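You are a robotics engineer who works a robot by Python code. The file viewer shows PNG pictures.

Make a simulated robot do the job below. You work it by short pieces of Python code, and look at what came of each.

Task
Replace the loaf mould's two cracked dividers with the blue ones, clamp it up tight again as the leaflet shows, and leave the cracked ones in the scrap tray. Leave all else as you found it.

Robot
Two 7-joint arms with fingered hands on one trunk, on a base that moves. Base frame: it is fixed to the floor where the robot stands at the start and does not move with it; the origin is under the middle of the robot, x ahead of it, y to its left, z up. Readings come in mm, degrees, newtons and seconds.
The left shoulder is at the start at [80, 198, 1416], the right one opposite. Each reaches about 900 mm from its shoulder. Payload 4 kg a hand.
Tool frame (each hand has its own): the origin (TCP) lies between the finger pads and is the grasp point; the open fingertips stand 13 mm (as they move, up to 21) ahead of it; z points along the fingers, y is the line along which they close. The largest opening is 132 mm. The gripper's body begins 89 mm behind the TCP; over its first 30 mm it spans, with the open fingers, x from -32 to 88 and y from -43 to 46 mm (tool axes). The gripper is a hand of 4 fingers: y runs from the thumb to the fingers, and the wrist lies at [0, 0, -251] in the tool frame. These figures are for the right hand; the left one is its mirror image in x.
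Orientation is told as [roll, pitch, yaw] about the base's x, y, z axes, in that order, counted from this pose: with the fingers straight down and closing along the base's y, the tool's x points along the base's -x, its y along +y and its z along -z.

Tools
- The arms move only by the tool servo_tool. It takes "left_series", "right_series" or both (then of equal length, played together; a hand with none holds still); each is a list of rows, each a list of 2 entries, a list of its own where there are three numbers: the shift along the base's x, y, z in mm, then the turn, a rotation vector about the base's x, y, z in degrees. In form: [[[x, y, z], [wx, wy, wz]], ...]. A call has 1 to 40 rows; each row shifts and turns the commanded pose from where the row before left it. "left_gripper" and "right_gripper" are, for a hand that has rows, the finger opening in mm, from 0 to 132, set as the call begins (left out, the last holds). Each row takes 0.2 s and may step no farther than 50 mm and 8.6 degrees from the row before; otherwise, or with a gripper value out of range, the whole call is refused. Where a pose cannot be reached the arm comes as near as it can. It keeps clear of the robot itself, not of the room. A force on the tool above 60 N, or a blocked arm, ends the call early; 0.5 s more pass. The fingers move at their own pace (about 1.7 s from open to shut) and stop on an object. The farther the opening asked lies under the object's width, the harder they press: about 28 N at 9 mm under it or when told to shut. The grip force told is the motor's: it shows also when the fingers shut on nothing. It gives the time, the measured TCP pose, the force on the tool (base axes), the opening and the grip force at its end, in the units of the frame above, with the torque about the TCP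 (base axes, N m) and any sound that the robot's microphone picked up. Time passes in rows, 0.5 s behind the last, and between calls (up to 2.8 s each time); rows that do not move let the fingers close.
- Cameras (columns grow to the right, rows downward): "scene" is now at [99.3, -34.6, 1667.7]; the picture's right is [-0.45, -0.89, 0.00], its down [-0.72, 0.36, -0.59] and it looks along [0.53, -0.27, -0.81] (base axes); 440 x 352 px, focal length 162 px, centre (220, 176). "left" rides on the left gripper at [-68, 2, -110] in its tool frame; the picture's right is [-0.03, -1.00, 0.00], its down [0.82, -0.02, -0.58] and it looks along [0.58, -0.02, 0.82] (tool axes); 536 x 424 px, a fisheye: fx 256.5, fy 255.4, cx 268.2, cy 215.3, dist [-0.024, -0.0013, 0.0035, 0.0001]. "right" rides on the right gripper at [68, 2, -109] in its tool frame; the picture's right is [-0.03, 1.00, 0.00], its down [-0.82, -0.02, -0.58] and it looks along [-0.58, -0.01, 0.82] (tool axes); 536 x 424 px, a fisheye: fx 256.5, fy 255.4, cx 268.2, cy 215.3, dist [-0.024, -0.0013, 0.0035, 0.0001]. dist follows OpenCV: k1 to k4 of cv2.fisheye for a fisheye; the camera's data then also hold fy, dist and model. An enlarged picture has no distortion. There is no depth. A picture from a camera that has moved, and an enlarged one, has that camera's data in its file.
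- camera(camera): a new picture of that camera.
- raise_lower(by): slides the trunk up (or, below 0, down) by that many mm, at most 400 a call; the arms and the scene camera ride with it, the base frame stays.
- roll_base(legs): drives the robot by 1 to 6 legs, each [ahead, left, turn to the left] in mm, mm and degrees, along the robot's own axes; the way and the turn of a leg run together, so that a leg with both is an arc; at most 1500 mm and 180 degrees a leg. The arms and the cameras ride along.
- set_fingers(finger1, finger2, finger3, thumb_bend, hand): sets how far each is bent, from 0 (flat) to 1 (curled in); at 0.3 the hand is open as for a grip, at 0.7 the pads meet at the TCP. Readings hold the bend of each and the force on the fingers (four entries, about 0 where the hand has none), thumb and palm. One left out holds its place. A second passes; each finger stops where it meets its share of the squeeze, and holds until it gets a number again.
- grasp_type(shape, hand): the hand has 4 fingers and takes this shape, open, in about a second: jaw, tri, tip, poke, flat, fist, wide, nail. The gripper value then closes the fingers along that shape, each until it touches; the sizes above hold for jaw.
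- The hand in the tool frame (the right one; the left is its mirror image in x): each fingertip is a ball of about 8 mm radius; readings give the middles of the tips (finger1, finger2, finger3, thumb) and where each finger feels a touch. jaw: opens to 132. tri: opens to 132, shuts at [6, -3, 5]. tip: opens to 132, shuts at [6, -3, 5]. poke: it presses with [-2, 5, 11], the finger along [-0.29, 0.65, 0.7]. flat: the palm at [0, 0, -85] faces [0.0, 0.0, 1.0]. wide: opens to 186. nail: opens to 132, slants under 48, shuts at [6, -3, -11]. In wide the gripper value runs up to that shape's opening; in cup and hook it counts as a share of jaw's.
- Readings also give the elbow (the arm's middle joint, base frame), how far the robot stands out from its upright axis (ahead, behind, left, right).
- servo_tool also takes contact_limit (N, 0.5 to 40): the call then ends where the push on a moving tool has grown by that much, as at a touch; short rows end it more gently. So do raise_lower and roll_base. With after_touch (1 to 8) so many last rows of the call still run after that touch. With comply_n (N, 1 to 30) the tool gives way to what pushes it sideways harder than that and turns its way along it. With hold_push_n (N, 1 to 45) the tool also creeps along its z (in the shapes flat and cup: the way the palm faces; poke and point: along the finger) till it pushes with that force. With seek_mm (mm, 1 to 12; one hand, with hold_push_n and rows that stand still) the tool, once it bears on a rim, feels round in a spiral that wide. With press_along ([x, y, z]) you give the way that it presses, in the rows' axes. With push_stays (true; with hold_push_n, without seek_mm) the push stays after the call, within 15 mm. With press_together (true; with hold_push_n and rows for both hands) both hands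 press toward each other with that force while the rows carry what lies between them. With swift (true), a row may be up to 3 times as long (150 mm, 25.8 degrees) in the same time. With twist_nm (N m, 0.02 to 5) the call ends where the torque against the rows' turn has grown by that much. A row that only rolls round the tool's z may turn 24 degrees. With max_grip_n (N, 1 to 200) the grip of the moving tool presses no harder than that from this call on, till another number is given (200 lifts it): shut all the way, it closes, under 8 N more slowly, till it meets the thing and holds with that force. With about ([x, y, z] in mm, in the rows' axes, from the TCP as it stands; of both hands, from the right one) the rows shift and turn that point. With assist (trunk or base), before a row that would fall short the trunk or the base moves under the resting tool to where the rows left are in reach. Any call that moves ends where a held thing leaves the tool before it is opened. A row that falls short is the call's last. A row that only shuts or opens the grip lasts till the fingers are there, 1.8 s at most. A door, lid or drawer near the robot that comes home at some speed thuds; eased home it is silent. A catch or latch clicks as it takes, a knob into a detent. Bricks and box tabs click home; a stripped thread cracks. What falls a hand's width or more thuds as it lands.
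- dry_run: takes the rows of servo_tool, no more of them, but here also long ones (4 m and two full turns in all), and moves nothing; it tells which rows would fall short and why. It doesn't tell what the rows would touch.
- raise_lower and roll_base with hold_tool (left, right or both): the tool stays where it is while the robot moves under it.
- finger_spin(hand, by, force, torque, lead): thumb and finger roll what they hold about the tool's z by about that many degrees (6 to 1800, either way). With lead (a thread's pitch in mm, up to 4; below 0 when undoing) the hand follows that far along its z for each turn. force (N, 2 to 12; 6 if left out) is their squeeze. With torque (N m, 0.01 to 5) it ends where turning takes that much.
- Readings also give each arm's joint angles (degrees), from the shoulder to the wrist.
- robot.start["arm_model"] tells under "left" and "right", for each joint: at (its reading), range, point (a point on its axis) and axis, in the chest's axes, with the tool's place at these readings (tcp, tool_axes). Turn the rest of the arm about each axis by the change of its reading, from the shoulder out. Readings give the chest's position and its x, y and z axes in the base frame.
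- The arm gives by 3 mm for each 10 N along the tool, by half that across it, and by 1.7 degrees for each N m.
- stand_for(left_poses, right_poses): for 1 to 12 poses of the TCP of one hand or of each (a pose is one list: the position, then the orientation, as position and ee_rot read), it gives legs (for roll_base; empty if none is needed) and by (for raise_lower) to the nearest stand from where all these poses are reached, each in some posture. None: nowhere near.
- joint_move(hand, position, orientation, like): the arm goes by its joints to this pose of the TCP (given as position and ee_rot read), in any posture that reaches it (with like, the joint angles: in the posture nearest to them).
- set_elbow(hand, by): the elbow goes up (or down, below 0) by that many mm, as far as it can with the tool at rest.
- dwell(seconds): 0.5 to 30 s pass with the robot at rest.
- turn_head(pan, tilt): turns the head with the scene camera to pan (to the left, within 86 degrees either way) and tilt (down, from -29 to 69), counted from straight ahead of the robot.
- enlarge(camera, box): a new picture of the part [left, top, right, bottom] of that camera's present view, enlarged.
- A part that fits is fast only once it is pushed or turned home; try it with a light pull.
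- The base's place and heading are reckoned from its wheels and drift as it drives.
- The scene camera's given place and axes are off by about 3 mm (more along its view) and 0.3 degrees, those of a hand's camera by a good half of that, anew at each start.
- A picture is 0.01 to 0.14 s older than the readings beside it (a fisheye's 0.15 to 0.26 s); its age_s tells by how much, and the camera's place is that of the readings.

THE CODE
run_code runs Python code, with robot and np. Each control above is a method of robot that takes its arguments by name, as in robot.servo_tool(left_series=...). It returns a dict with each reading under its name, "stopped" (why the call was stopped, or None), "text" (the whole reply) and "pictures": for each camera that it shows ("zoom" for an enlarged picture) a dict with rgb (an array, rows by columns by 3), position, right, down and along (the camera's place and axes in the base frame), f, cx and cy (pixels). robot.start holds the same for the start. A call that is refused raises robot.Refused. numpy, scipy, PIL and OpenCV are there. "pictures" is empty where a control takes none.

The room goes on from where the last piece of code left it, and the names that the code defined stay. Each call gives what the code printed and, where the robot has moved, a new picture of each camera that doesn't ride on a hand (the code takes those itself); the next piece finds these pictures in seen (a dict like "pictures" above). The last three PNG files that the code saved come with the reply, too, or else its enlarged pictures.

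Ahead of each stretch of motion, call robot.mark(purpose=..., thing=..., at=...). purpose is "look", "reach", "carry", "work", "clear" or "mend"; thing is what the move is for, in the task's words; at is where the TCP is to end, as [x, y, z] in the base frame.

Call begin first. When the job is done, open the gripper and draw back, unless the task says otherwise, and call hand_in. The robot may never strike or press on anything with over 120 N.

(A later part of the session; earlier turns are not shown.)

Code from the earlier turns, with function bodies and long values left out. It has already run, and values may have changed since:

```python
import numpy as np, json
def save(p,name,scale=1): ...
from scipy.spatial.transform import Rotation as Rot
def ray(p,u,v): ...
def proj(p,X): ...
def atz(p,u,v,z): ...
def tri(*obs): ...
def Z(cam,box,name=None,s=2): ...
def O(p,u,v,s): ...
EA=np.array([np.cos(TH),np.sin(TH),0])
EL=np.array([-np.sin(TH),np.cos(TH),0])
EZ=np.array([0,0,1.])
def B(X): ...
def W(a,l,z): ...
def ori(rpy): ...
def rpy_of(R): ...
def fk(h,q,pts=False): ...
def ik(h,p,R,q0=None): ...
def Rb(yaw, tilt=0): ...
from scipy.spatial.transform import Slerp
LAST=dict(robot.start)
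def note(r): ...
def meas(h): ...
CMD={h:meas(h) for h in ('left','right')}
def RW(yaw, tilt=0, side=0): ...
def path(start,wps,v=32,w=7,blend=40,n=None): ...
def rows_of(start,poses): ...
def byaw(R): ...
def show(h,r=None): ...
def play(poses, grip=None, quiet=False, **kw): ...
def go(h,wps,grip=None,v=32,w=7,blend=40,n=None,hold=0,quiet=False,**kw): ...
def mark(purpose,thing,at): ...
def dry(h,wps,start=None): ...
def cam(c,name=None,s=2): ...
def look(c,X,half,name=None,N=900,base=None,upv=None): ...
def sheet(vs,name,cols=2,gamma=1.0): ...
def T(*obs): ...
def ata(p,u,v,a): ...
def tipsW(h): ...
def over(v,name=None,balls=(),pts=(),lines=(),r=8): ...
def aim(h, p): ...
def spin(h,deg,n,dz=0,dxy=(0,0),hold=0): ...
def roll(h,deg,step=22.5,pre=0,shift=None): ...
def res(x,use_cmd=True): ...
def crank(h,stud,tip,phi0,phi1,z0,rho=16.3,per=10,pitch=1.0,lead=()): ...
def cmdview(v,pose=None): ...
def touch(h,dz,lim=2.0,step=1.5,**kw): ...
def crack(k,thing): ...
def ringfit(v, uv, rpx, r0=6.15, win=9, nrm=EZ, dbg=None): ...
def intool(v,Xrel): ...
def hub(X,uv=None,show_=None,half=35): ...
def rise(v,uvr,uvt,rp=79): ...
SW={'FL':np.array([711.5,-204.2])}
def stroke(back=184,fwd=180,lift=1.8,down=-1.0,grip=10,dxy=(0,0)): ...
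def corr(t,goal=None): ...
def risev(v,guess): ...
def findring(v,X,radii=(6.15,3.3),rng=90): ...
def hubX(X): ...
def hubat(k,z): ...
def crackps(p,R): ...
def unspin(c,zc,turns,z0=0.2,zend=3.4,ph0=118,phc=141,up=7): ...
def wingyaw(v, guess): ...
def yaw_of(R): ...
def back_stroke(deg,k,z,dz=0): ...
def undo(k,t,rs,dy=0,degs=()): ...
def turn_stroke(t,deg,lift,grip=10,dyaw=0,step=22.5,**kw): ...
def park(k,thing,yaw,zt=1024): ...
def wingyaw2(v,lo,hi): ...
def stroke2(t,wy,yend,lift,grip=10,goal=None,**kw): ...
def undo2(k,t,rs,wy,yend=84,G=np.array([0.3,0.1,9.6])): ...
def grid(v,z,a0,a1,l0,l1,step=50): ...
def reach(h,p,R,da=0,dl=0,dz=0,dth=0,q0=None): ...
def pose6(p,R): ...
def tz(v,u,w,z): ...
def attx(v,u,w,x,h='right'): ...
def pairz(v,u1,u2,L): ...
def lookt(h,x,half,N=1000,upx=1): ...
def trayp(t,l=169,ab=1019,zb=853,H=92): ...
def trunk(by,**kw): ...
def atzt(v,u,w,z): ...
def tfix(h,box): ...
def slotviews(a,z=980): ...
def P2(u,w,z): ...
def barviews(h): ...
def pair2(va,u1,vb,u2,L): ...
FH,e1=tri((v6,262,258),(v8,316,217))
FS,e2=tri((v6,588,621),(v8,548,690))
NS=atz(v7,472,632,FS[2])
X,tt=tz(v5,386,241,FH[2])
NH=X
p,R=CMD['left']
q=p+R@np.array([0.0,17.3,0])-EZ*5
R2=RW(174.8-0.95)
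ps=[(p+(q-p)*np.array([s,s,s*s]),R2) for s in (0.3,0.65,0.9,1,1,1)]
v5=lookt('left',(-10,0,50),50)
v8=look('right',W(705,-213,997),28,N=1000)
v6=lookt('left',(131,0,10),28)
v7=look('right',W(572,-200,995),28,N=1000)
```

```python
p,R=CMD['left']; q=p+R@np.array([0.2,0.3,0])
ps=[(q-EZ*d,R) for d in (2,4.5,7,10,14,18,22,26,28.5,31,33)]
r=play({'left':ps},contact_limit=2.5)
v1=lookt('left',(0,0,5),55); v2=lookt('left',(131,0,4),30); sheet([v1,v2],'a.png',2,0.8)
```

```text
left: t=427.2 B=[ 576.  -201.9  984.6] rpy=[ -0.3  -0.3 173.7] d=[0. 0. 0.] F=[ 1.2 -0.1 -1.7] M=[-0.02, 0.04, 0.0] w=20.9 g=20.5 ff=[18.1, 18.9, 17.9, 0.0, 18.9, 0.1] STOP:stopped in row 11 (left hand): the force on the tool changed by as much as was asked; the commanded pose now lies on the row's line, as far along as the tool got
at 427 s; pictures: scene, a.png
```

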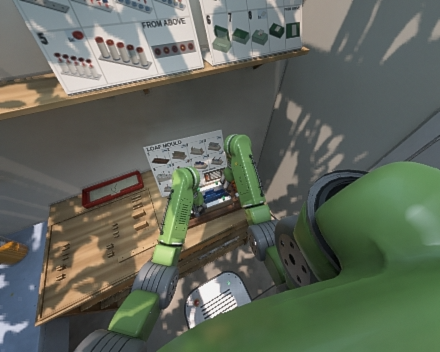

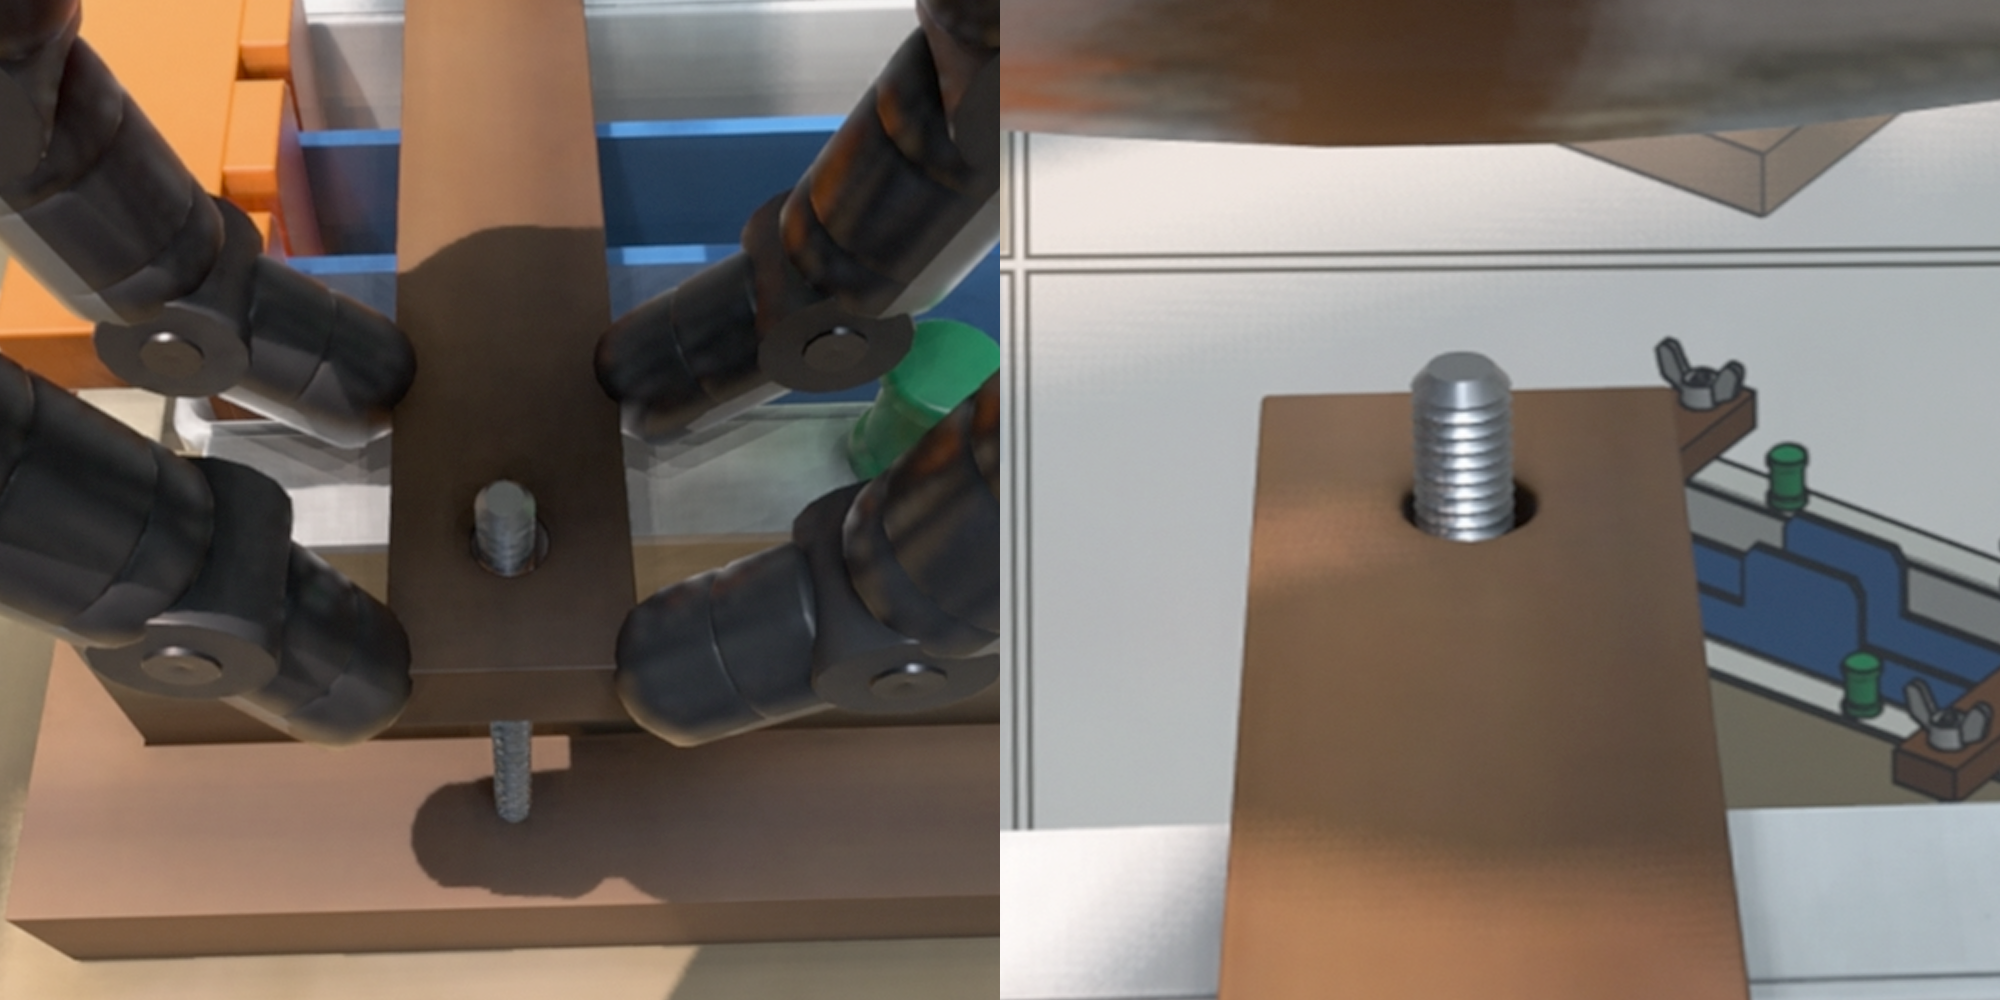

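```python
mark('clear','left clamp bar',W(604,110,1095))
r=play({'left':[CMD['left']]*2},{'left':31})
for P,y in [((682,-52),-10),((626,-51.5),8),((579,-50.4),-12),((520,-53),0)]:
    print(P,dry('right',[(W(P[0],P[1],1040),RW(y)),(W(P[0],P[1],868),RW(y))]))
for k,P in dict(NL=(570.4,-200.4),FL=(705.5,-212.6),NR=(552,-399.4),FR=(688.3,-412)).items():
    SW[k]=np.array(P)
    for y0 in (84,100):
        print(k,y0,dry('right',[(W(*P,1030),RW(0)),(W(*P,1002),RW(y0)),(W(*P,1002),RW(y0-90)),(W(*P,1002),RW(y0-180))])[:200])
```

```text
left: t=428.6 B=[ 576.  -201.2  985.5] rpy=[ -0.3  -0.2 173.7] d=[0.  0.7 0.9] F=[-0.5  0.8 -1.3] M=[0.03, -0.03, 0.01] w=30.9 g=0.0 ff=[0.1, 0.0, 0.0, 0.0, 0.1, 0.0]
(682, -52) right hand would fall short: row 1, 2 (row 1: the arm would meet the other arm; short by 233.0 mm and 3.0 degrees; the last pose is in reach with the trunk moved by -200.0 mm; with assist the robot looks for a place from which the rows are in reach)
(626, -51.5) right hand would fall short: row 1, 2 (row 1: the arm would meet the other arm; short by 235.0 mm and 9.0 degrees; the last pose is in reach with the trunk moved by -200.0 mm; with assist the robot looks for a place from which the rows are in reach)
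(579, -50.4) right hand would fall short: row 1, 2 (row 1: the arm would meet the other arm; short by 238.0 mm and 4.0 degrees; the last pose is in reach with the trunk moved by -200.0 mm; with assist the robot looks for a place from which the rows are in reach)
(520, -53) right hand would fall short: row 1, 2 (row 1: the arm would meet the other arm; short by 238.0 mm and 3.0 degrees; no clear posture reaches the last pose from here; it does with the base 0.0 mm ahead and -100.0 to the left and the trunk moved by -150.0; it does with the tool turned by [6.0, 14.0, 0.0] degrees about the base axes
NL 84 right hand would fall short: row 1, 2, 3, 4 (row 1: the arm would meet the other arm; short by 88.0 mm and 2.0 degrees; no clear posture reaches the last pose from here; it does with the base 71.0 mm 
NL 100 right hand would fall short: row 1, 2, 3, 4 (row 1: the arm would meet the other arm; short by 88.0 mm and 2.0 degrees; no clear posture reaches the last pose from here; it does with the base 71.0 mm 
FL 84 right hand would fall short: row 1, 2, 3, 4 (row 1: the arm would meet the other arm; short by 83.0 mm and 2.0 degrees; the last pose is in reach with the trunk moved by -100.0 mm; with assist the rob
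FL 100 right hand would fall short: row 1, 2, 3, 4 (row 1: the arm would meet the other arm; short by 83.0 mm and 2.0 degrees; the last pose is in reach with the trunk moved by -100.0 mm; with assist the rob
NR 84 every row is in reach
NR 100 every row is in reach
FR 84 every row is in reach
FR 100 every row is in reach
at 429 s; pictures: scene
```

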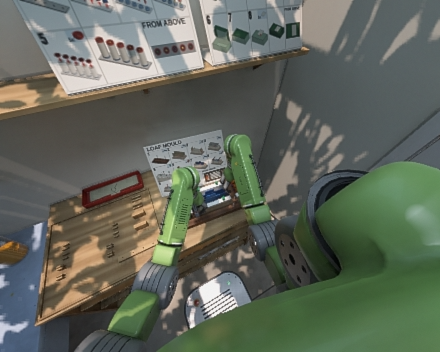

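```python
GH={'right':np.array([0.3,0.1,10.8]),'left':np.array([-1.0,1.35,10.2])}
def hubH(h,X,quiet=False):
    v=look(h,X,35); D=np.linalg.norm(X-v['position']); uv,sc=findring(v,X)
    Y,n=ringfit(v,uv,v['f']*6.15/D*sc,win=5); v['hubrel']=Y; t=intool(v,Y); e=np.linspace(0,2*np.pi,60)
    v['ov']=over(v,lines=[[v['position']+Y+6.15*(np.cos(a)*EA+np.sin(a)*EL) for a in e]]); v['n']=n
    if not quiet: print('hub in tool',t,'inl',n,'world',B(v['position']+Y))
    return t,v
def wings(v,lo=-90,hi=90):
    a,s=wingyaw2(v,lo,hi); return float(a),round(float(s),1)
def near(a,ref): return a+180*round((ref-a)/180)
def corrH(h,t,g=None): return CMD[h][0]+CMD[h][1]@(t-(GH[h] if g is None else g))
p,R=CMD['left']; b=B(p)
pl=[(p+EZ*d,R) for d in (5,14)]
pl+=path(pl[-1],[(W(b[0],b[1]+2,1028),R),(W(670,-48,1020),RW(171)),(W(682,-51,892),RW(171))],v=36,w=5,blend=24); pl+=[pl[-1]]*3
print([np.round(B(x[0])).tolist() for x in pl])
d=robot.dry_run(left_series=rows_of(CMD['left'],pl))['text']; print(d[:100]); assert d.startswith('every')
mark('reach','wing nut',W(682,-52,869))
r=play({'left':pl})
t,v=hubH('left',W(681,-53,858.8)); print(wings(v)); sheet([v['ov']],'a.png',1,0.8)
```

```text
[[576.0, -202.0, 990.0], [576.0, -202.0, 999.0], [576.0, -201.0, 1012.0], [585.0, -185.0, 1027.0], [604.0, -155.0, 1026.0], [623.0, -124.0, 1024.0], [642.0, -94.0, 1022.0], [660.0, -64.0, 1020.0], [672.0, -49.0, 994.0], [676.0, -49.0, 959.0], [679.0, -50.0, 925.0], [681.0, -51.0, 903.0], [682.0, -51.0, 892.0], [682.0, -51.0, 892.0], [682.0, -51.0, 892.0], [682.0, -51.0, 892.0]]
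every row is in reach
left fingertips at the last pose, as now bent (base frame): [[576.0, -328.0, 8
left: t=431.9 B=[680.7 -48.5 892.7] rpy=[  0.1  -0.1 171.1] d=[-1.3  2.5  0.7] F=[-0.3 -0.7 -0.3] M=[-0.01, 0.03, -0.03] w=30.7 g=0.0 ff=[0.1, 0.0, 0.0, 0.1, 0.0, 0.0]
hub in tool [ 0.4  6.1 31.4] inl 105 world [679.8 -54.9 861.6]
(-5.25, 29.8)
at 432 s; pictures: scene, a.png
```

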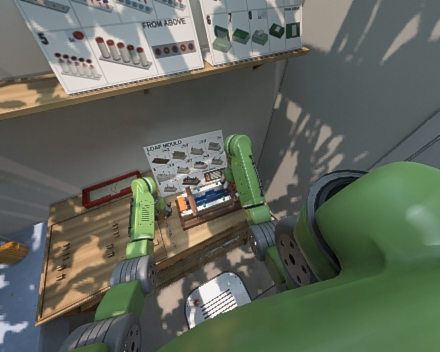

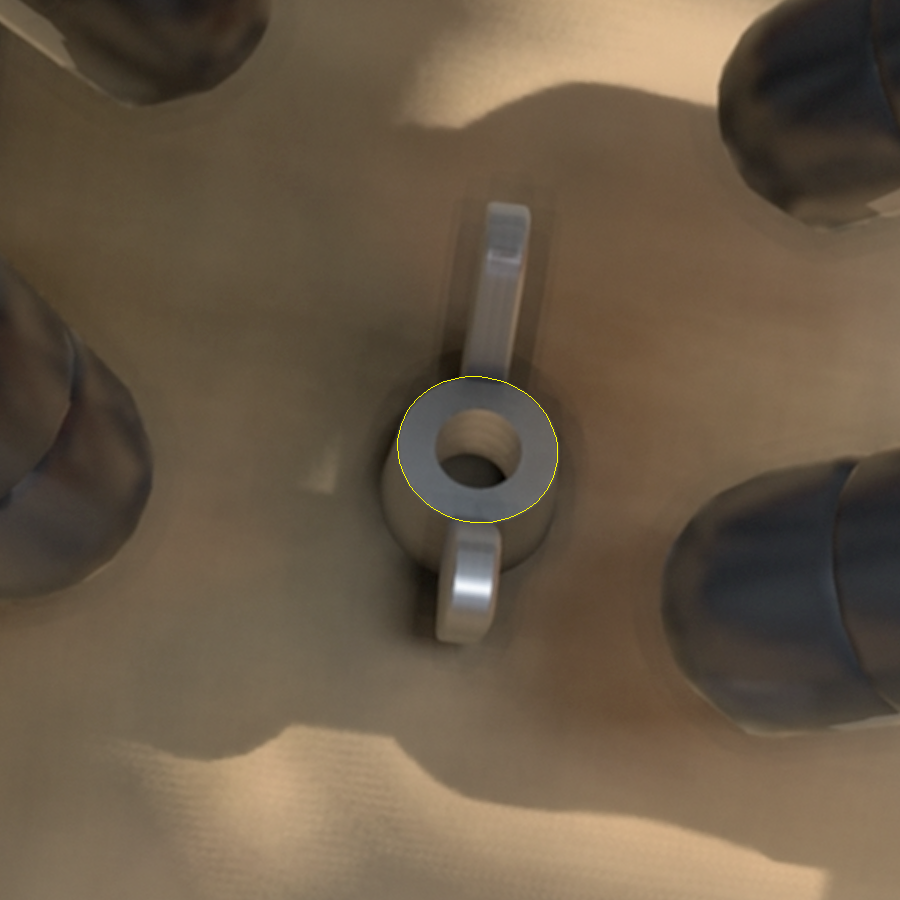

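```python
def down(h,q,R2,n=6,hold=2,**kw):
    p,R=CMD[h]; S=[0.22,0.5,0.76,0.93,1] if n>=5 else [0.45,0.85,1]
    sl=Slerp([0,1],Rot.from_matrix(np.array([R,R2])))
    ps=[(p+(q-p)*np.array([min(1,s*2),min(1,s*2),s]),sl([min(1,s*1.5)])[0].as_matrix()) for s in S]; ps+=[ps[-1]]*hold
    return play({h:ps},**kw)
r=down('left',corrH('left',t),RW(174.75))
t,v=hubH('left',W(680,-54,861)); print(wings(v)); sheet([v['ov']],'a.png',1,0.8)
```

```text
left: t=433.4 B=[682.4 -55.2 871.9] rpy=[  0.2   0.1 175. ] d=[-0.3  0.7  1.1] F=[ 0.2  0.4 -1.1] M=[-0.01, 0.01, 0.01] w=30.7 g=0.1 ff=[0.0, 0.0, 0.0, 0.1, 0.0, 0.0]
hub in tool [-2.1  0.4 10.8] inl 99 world [679.7 -55.9 859.9]
(-5.25, 37.3)
at 433 s; pictures: scene, a.png
```

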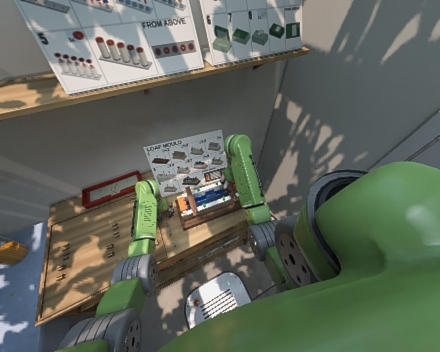

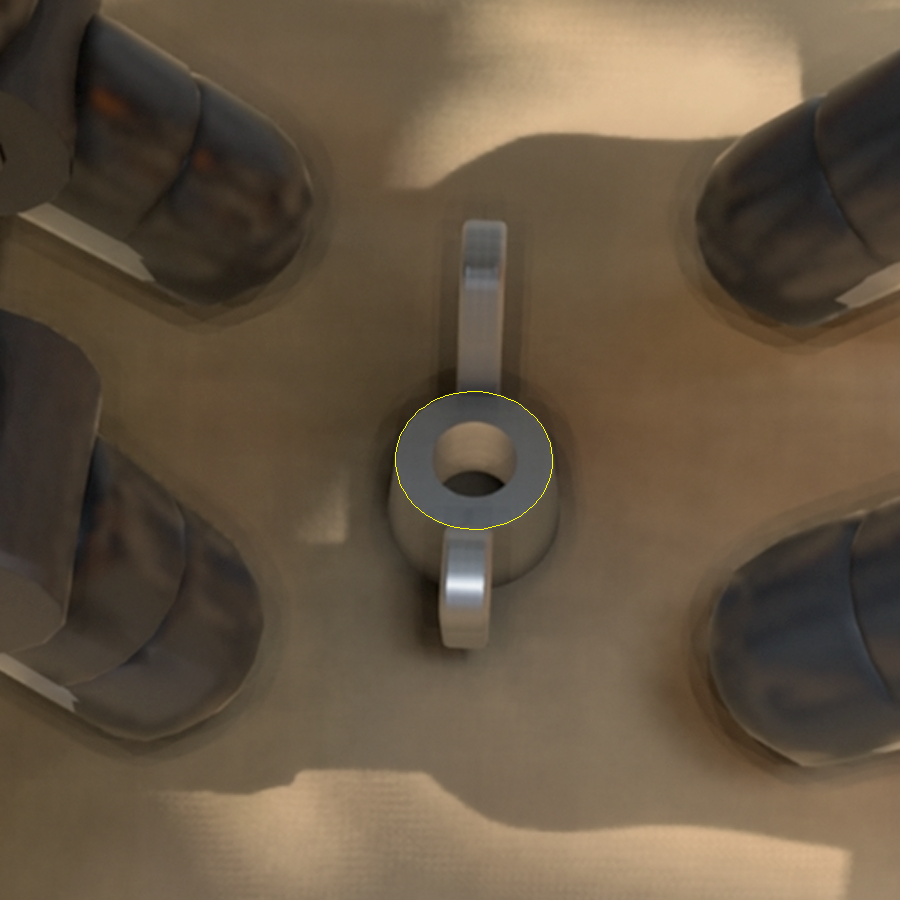

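```python
def tipcal(v,far,nearp):
    f=np.mean(far,0); n=np.mean(nearp,0); a,b=pairz(v,f,n,36.0); return (a+b)/2
print('left',tipcal(v,[(313,200),(696,218)],[(262,622),(709,648)]))
vr=lookt('right',(0,0,8),35,N=900); vl=lookt('left',(0,0,8),35,N=900); sheet([vl,vr],'a.png',2,0.6)
```

```text
left [-2.9  1.9  1.2]
at 433 s; pictures: a.png
```

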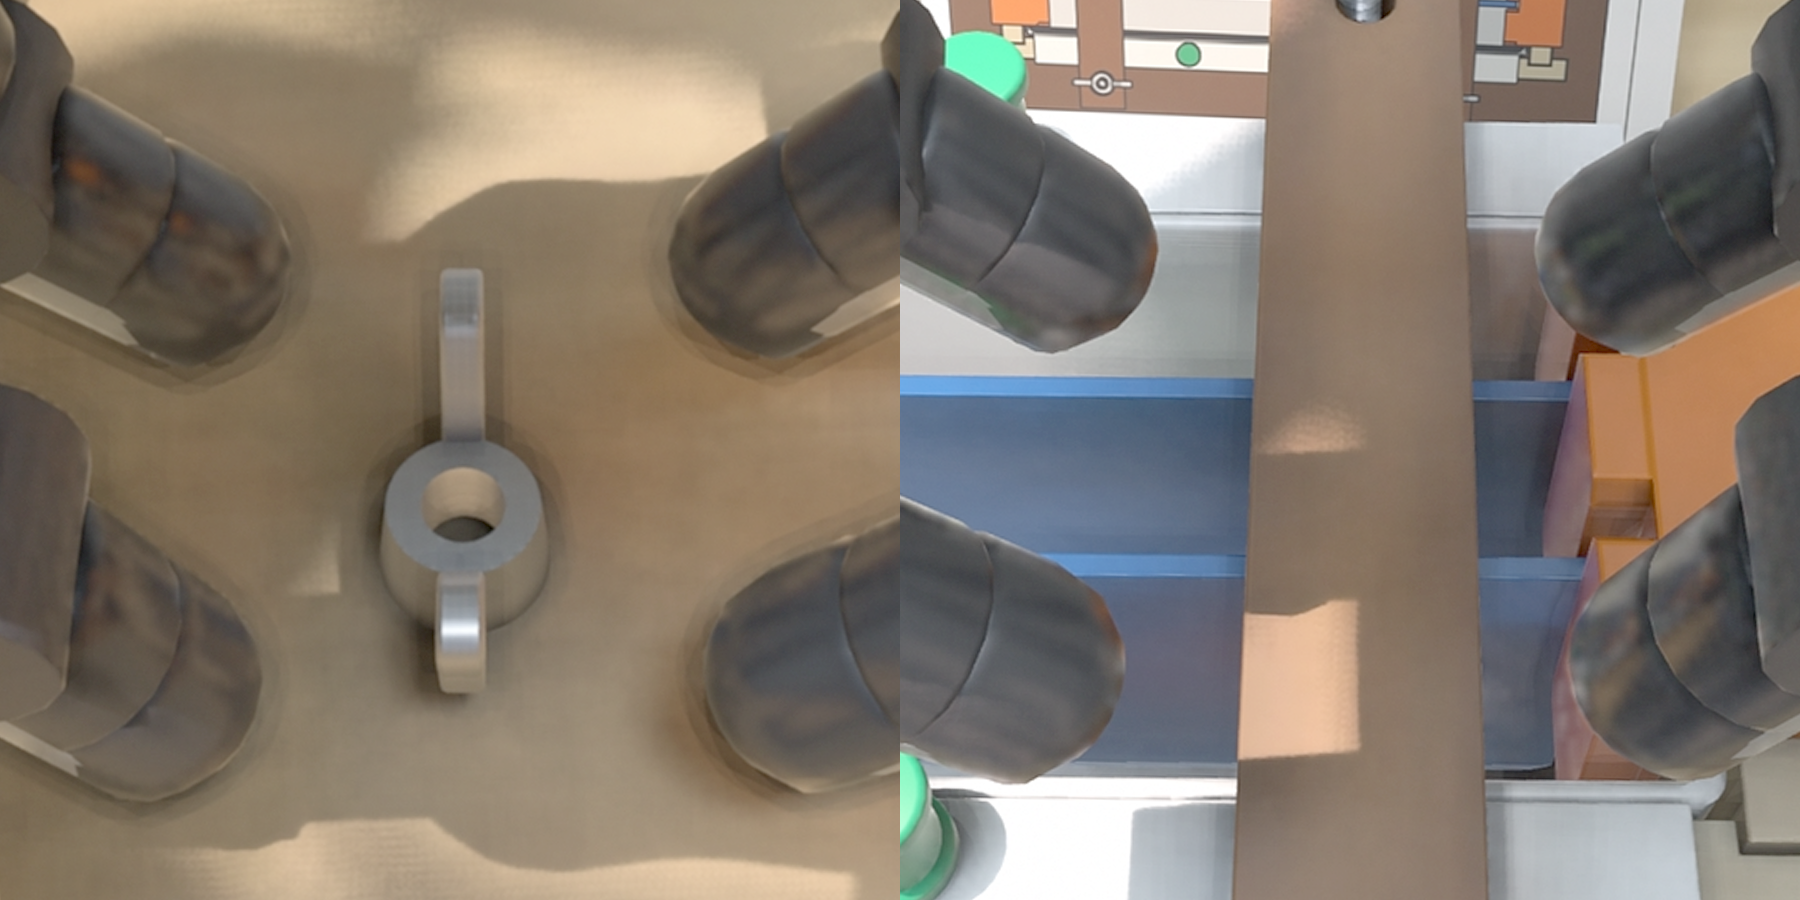

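```python
for v_,pts in [(vl,[(290,258),(670,256),(262,675),(707,668)]),(vr,[(258,250),(637,252),(224,660),(672,655)])]:
    P=np.array([atzt(v_,u,w,5.0) for u,w in pts]); print(P, 'mid',P.mean(0),'sep',abs(P[:2,0].mean()-P[2:,0].mean()), tipcal(v_,pts[:2],pts[2:]))
print(LAST['left_fingertips'],LAST['right_fingertips'])
```

```text
[[ 17.9 -13.6   5. ]
 [ 17.6  17.5   5. ]
 [-18.9 -13.9   5. ]
 [-18.7  17.8   5. ]] mid [-0.5  1.9  5. ] sep 36.60210369566648 [-1.6  2.   3.1]
[[-17.6  15.4   5. ]
 [-17.7 -15.3   5. ]
 [ 18.4  15.8   5. ]
 [ 17.8 -15.8   5. ]] mid [0.2 0.  5. ] sep 35.75012181799137 [-0.2  0.1  5.8]
[[-18.0, 23.6, 5.8], [17.7, 24.0, 5.0], [18.3, -22.5, 5.2], [-16.9, -23.6, 4.8]] [[17.2, 23.7, 5.7], [-17.7, 23.6, 5.1], [-18.0, -23.7, 5.1], [18.0, -23.9, 6.2]]
at 433 s; pictures: none, as the robot has not moved
```

```python
q=corrH('left',t); R=CMD['left'][1]
r=play({'left':[(q,R)]*6},{'left':0},max_grip_n=10)
mark('carry','wing nut',W(*SW['FL'],1003))
r=play({'left':[(q+EZ*d,R) for d in (2,6,12,20)]})
p,R=meas('left'); t,v=hubH('left',p+R@GH['left']); print(wings(v),LAST['left_touch'])
sheet([v['ov']],'a.png',1,0.7)
```

```text
left: t=435.1 B=[680.6 -54.1 870.9] rpy=[  0.2   0.1 175. ] d=[-1.1  0.7  0.7] F=[ 0.5  0.3 -0.5] M=[0.02, -0.01, 0.0] w=0.0 g=9.8 ff=[5.3, 6.3, 6.3, 0.1, 5.0, 0.0]
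left: t=436.4 B=[681.4 -53.3 890. ] rpy=[  0.2   0.2 175. ] d=[-0.3  1.4 -0.2] F=[-0.1 -0.6  0. ] M=[0.01, -0.01, 0.0] w=0.0 g=7.3 ff=[6.1, 6.8, 7.0, 0.0, 6.9, 0.1]
hub in tool [1.3 1.8 9.6] inl 59 world [681.9 -55.5 878.5]
(-5.25, 32.6) [[-14.4, 0.8, 3.4], [18.8, 2.1, 5.4], [17.1, -1.6, 4.6], [-14.8, -1.0, 4.4]]
at 436 s; pictures: scene, a.png
```

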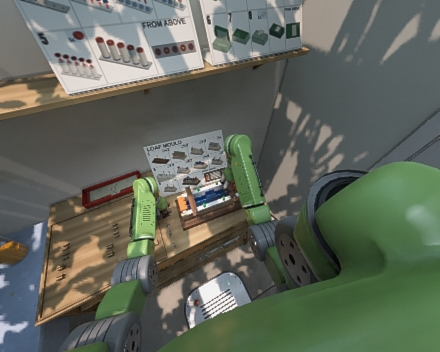

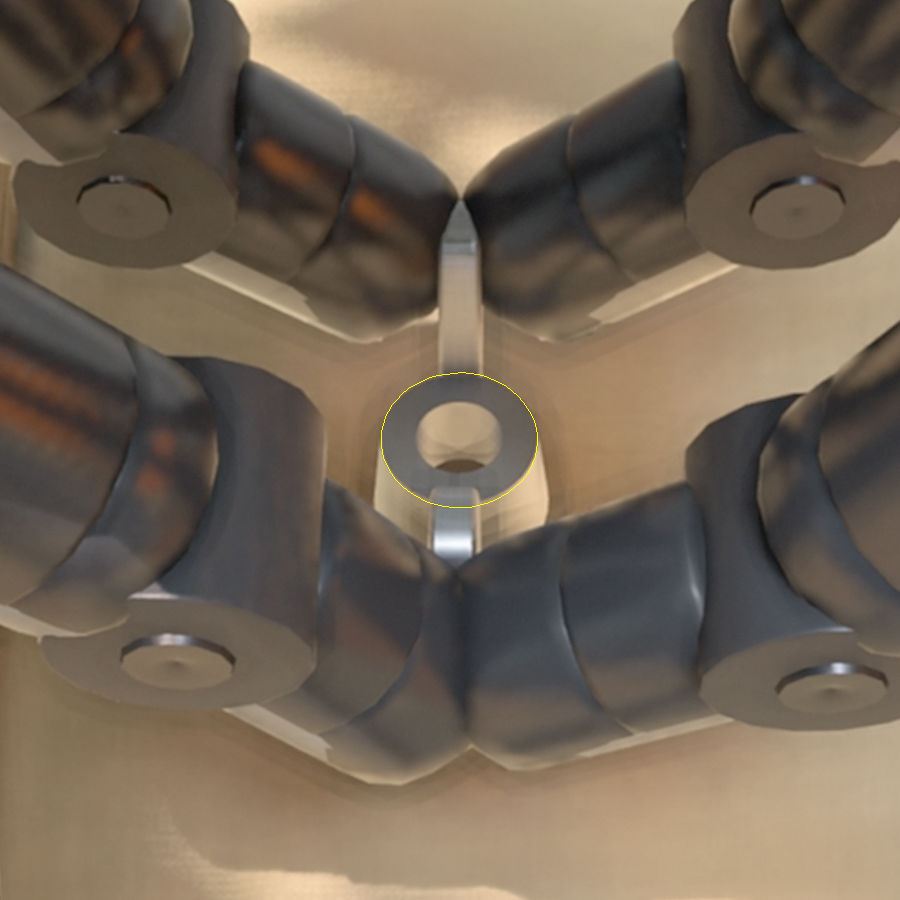

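```python
p,R=meas('left'); vz=look('left',v['position']+v['hubrel'],11,N=1000,upv=R@np.array([1.,0,0])); sheet([vz],'a.png',1,0.8)
vs=look('scene',p+R@np.array([0,0,10.]),30,N=1000); vr=look('right',p+R@np.array([0,0,10.]),30,N=1000); sheet([vs,vr],'b.png',2,0.8)
```

```text
at 436 s; pictures: a.png, b.png
```

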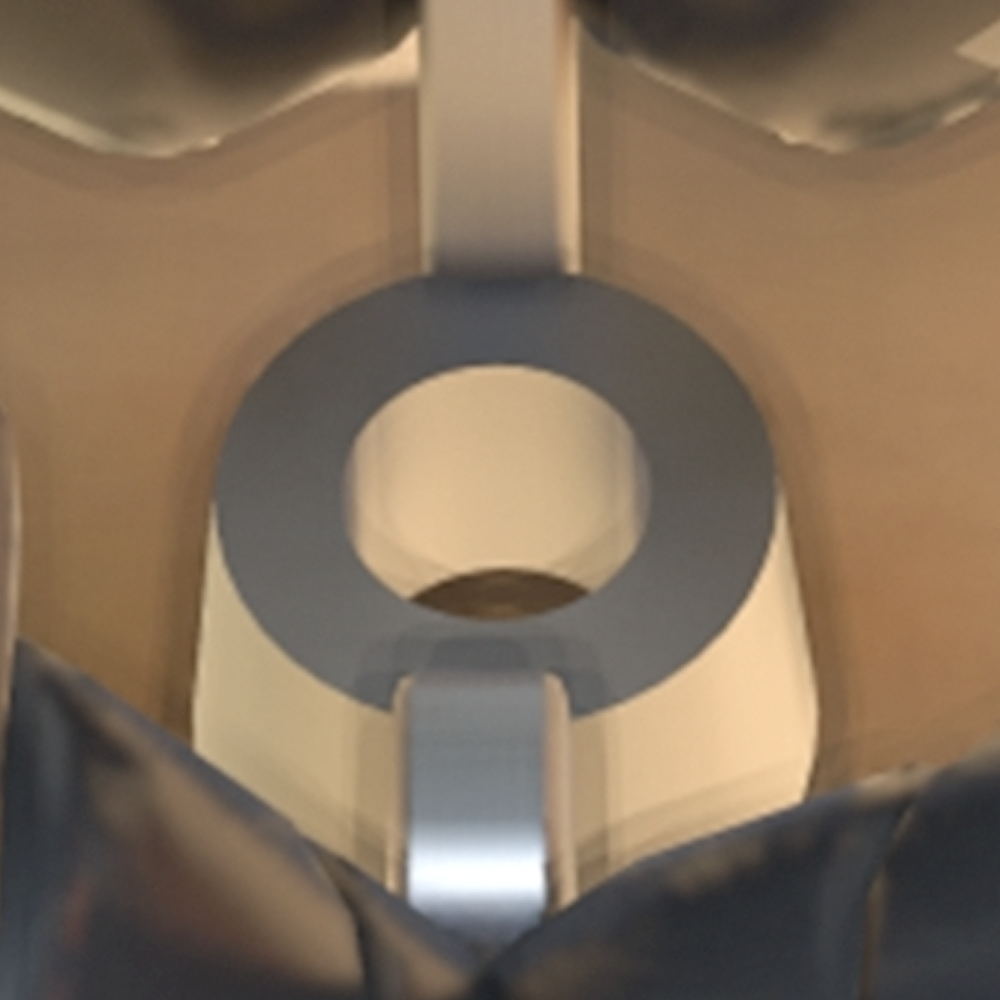

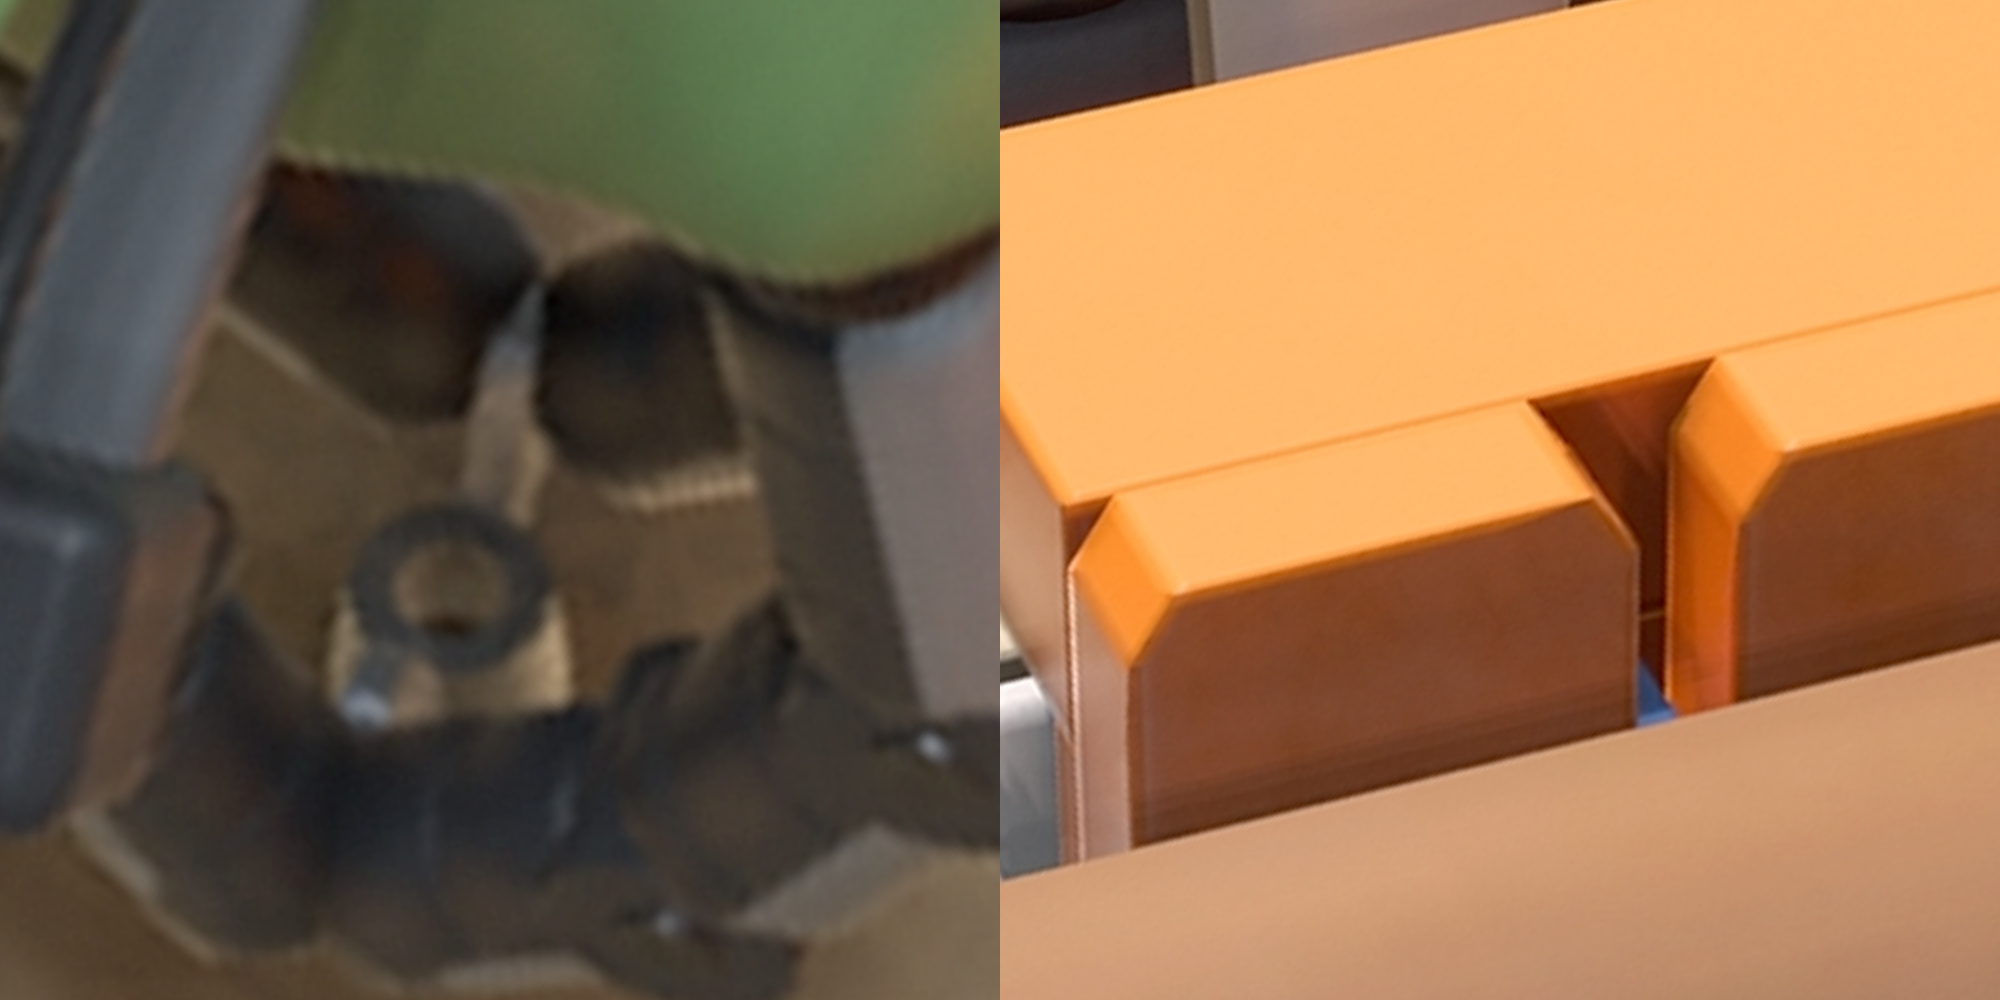

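```python
NB=np.array([0.85,2.0,18.2]); Rn=RW(175)
def hoverpose(k,R,offs,z): 
    p=W(*SW[k],z)-R@np.array([offs[0],offs[1],0.]); return (p,R)
HP=hoverpose('FL',Rn,(9,13),1018); print(B(HP[0]))
p,R=CMD['left']; b=B(p)
pl=path(CMD['left'],[(W(b[0]+4,b[1],1030),R),(HP[0]+EZ*8+EL*15,Rn),HP],v=36,blend=30); pl+=[pl[-1]]*3
print([np.round(B(x[0])).tolist() for x in pl])
d=robot.dry_run(left_series=rows_of(CMD['left'],pl))['text']; assert d.startswith('every'),d
r=play({'left':pl})
v1=lookt('left',(4,7,20),24); v2=look('right',W(702,-207,998),24,N=1000); sheet([v1,v2],'a.png',2,0.7)
```

```text
[ 697.7 -198.9 1018. ]
[[682.0, -55.0, 903.0], [683.0, -55.0, 930.0], [684.0, -55.0, 964.0], [685.0, -55.0, 998.0], [687.0, -69.0, 1027.0], [690.0, -103.0, 1029.0], [693.0, -137.0, 1027.0], [696.0, -169.0, 1026.0], [698.0, -189.0, 1023.0], [698.0, -199.0, 1018.0], [698.0, -199.0, 1018.0], [698.0, -199.0, 1018.0], [698.0, -199.0, 1018.0]]
left: t=439.6 B=[ 696.1 -196.6 1017.9] rpy=[  0.1   0.1 175. ] d=[-1.5  2.2 -0.1] F=[ 0.3  1.1 -0.4] M=[0.04, -0.0, 0.02] w=0.0 g=7.0 ff=[5.3, 6.9, 7.0, 0.0, 7.1, 0.0]
at 440 s; pictures: scene, a.png
```

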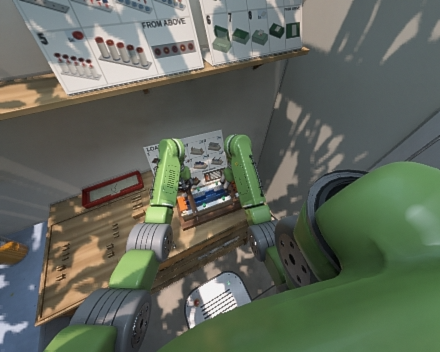

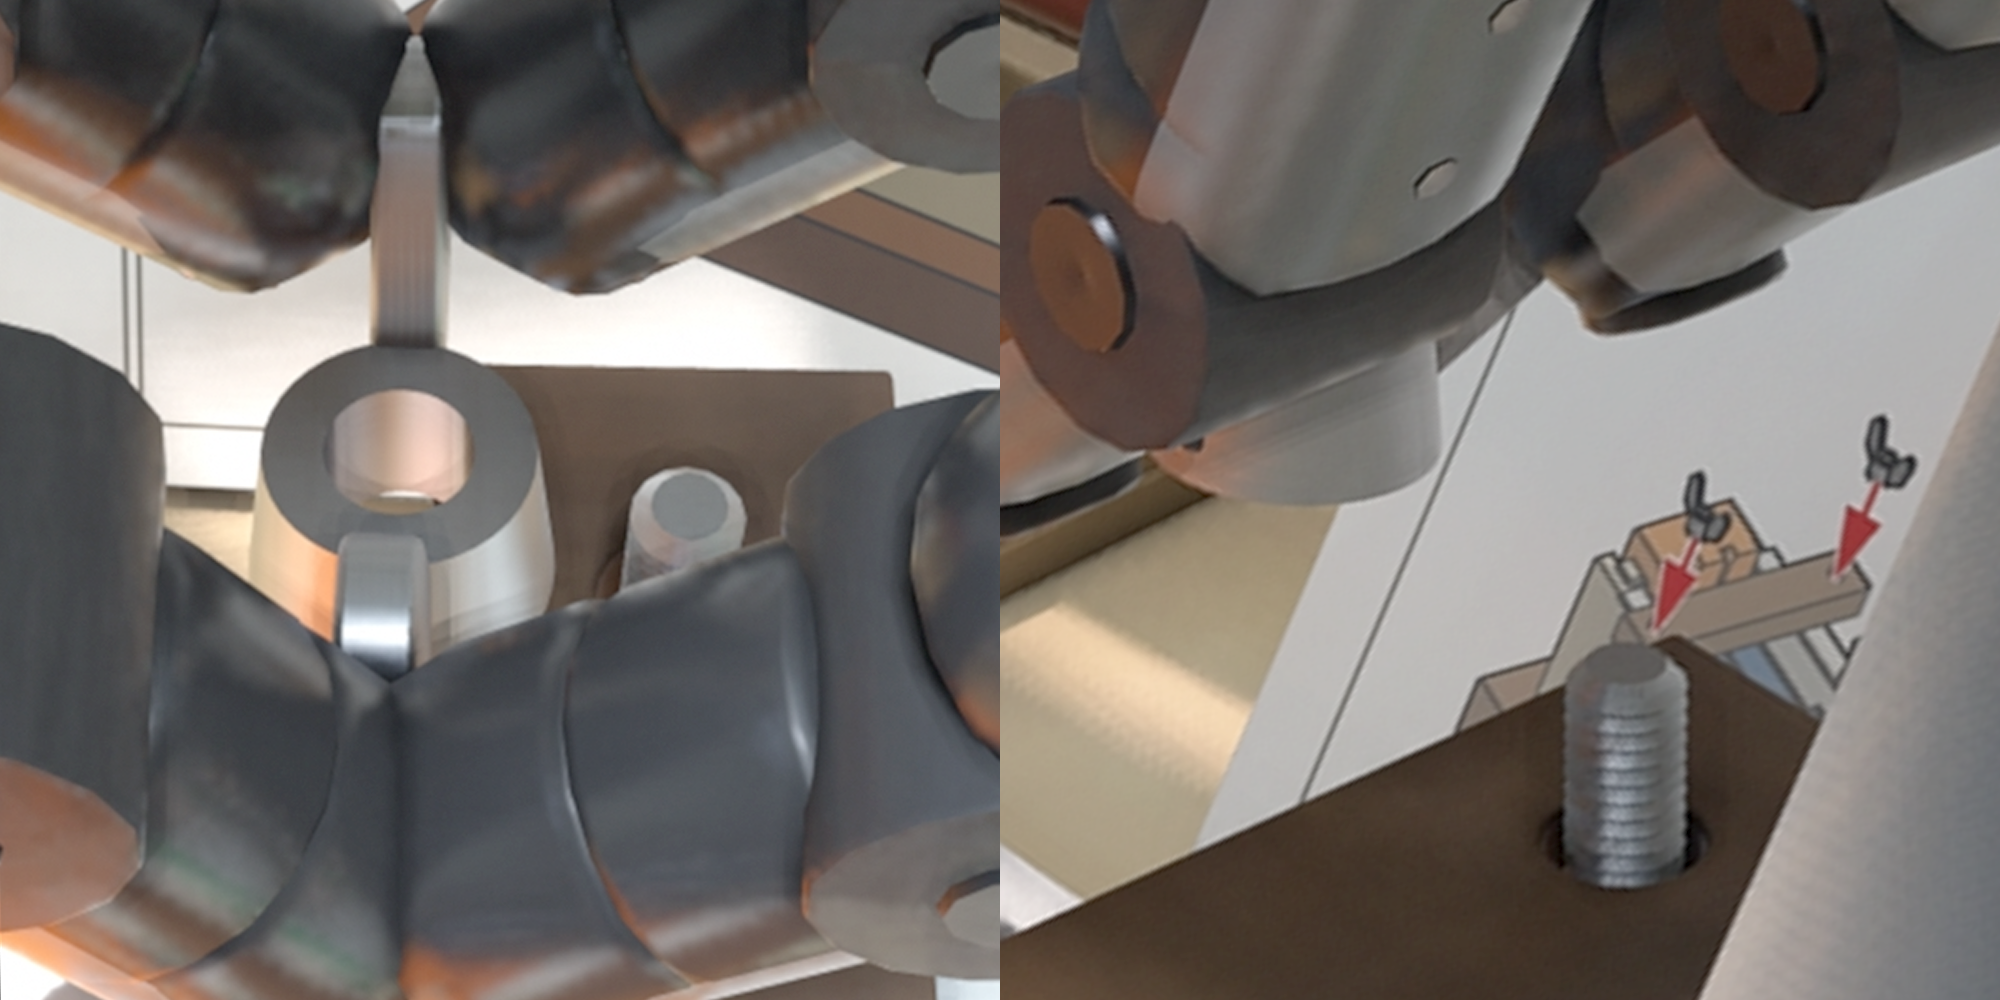

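```python
S,e=tri((v1,690,505),(v2,628,663)); N_,e2=tri((v1,409,553),(v2,292,424)); print(B(S),e,B(N_),e2)
print('stud',intool(v1,S-v1['position']),'nut bottom',intool(v1,N_-v1['position']))
print('by height',atzt(v1,690,505,26.5),atzt(v1,409,553,18.2))
```

```text
[ 702.8 -214.3  991.3] [0.5, 0.5] [ 695.2 -199.4 1001.7] [0.3, 0.3]
stud [ 9.  16.  25.4] nut bottom [ 0.1  1.8 14.9]
by height [ 9.1 16.  26.5] [ 1.6  1.7 18.2]
at 440 s; pictures: none, as the robot has not moved
```

```python
p,R=CMD['left']; q=p+R@np.array([7.85,14.2,5.0])
r=play({'left':[(p+(q-p)*np.array([s,s,s*s]),R) for s in (0.3,0.65,0.9,1,1,1)]})
v1=lookt('left',(1,2,16),16); v2=look('right',W(703,-214,994),20,N=1000); sheet([v1,v2],'a.png',2,0.7)
vs=look('scene',W(703,-214,994),28,N=1000); save(vs,'b.png')
```

```text
left: t=440.9 B=[ 703.1 -212.1 1013.2] rpy=[  0.1   0.1 175. ] d=[-1.1  1.6  0.2] F=[-0.2  0.1 -0.2] M=[0.01, -0.03, -0.01] w=0.0 g=6.7 ff=[5.3, 6.9, 7.0, 0.0, 7.2, 0.0]
at 441 s; pictures: scene, a.png, b.png
```

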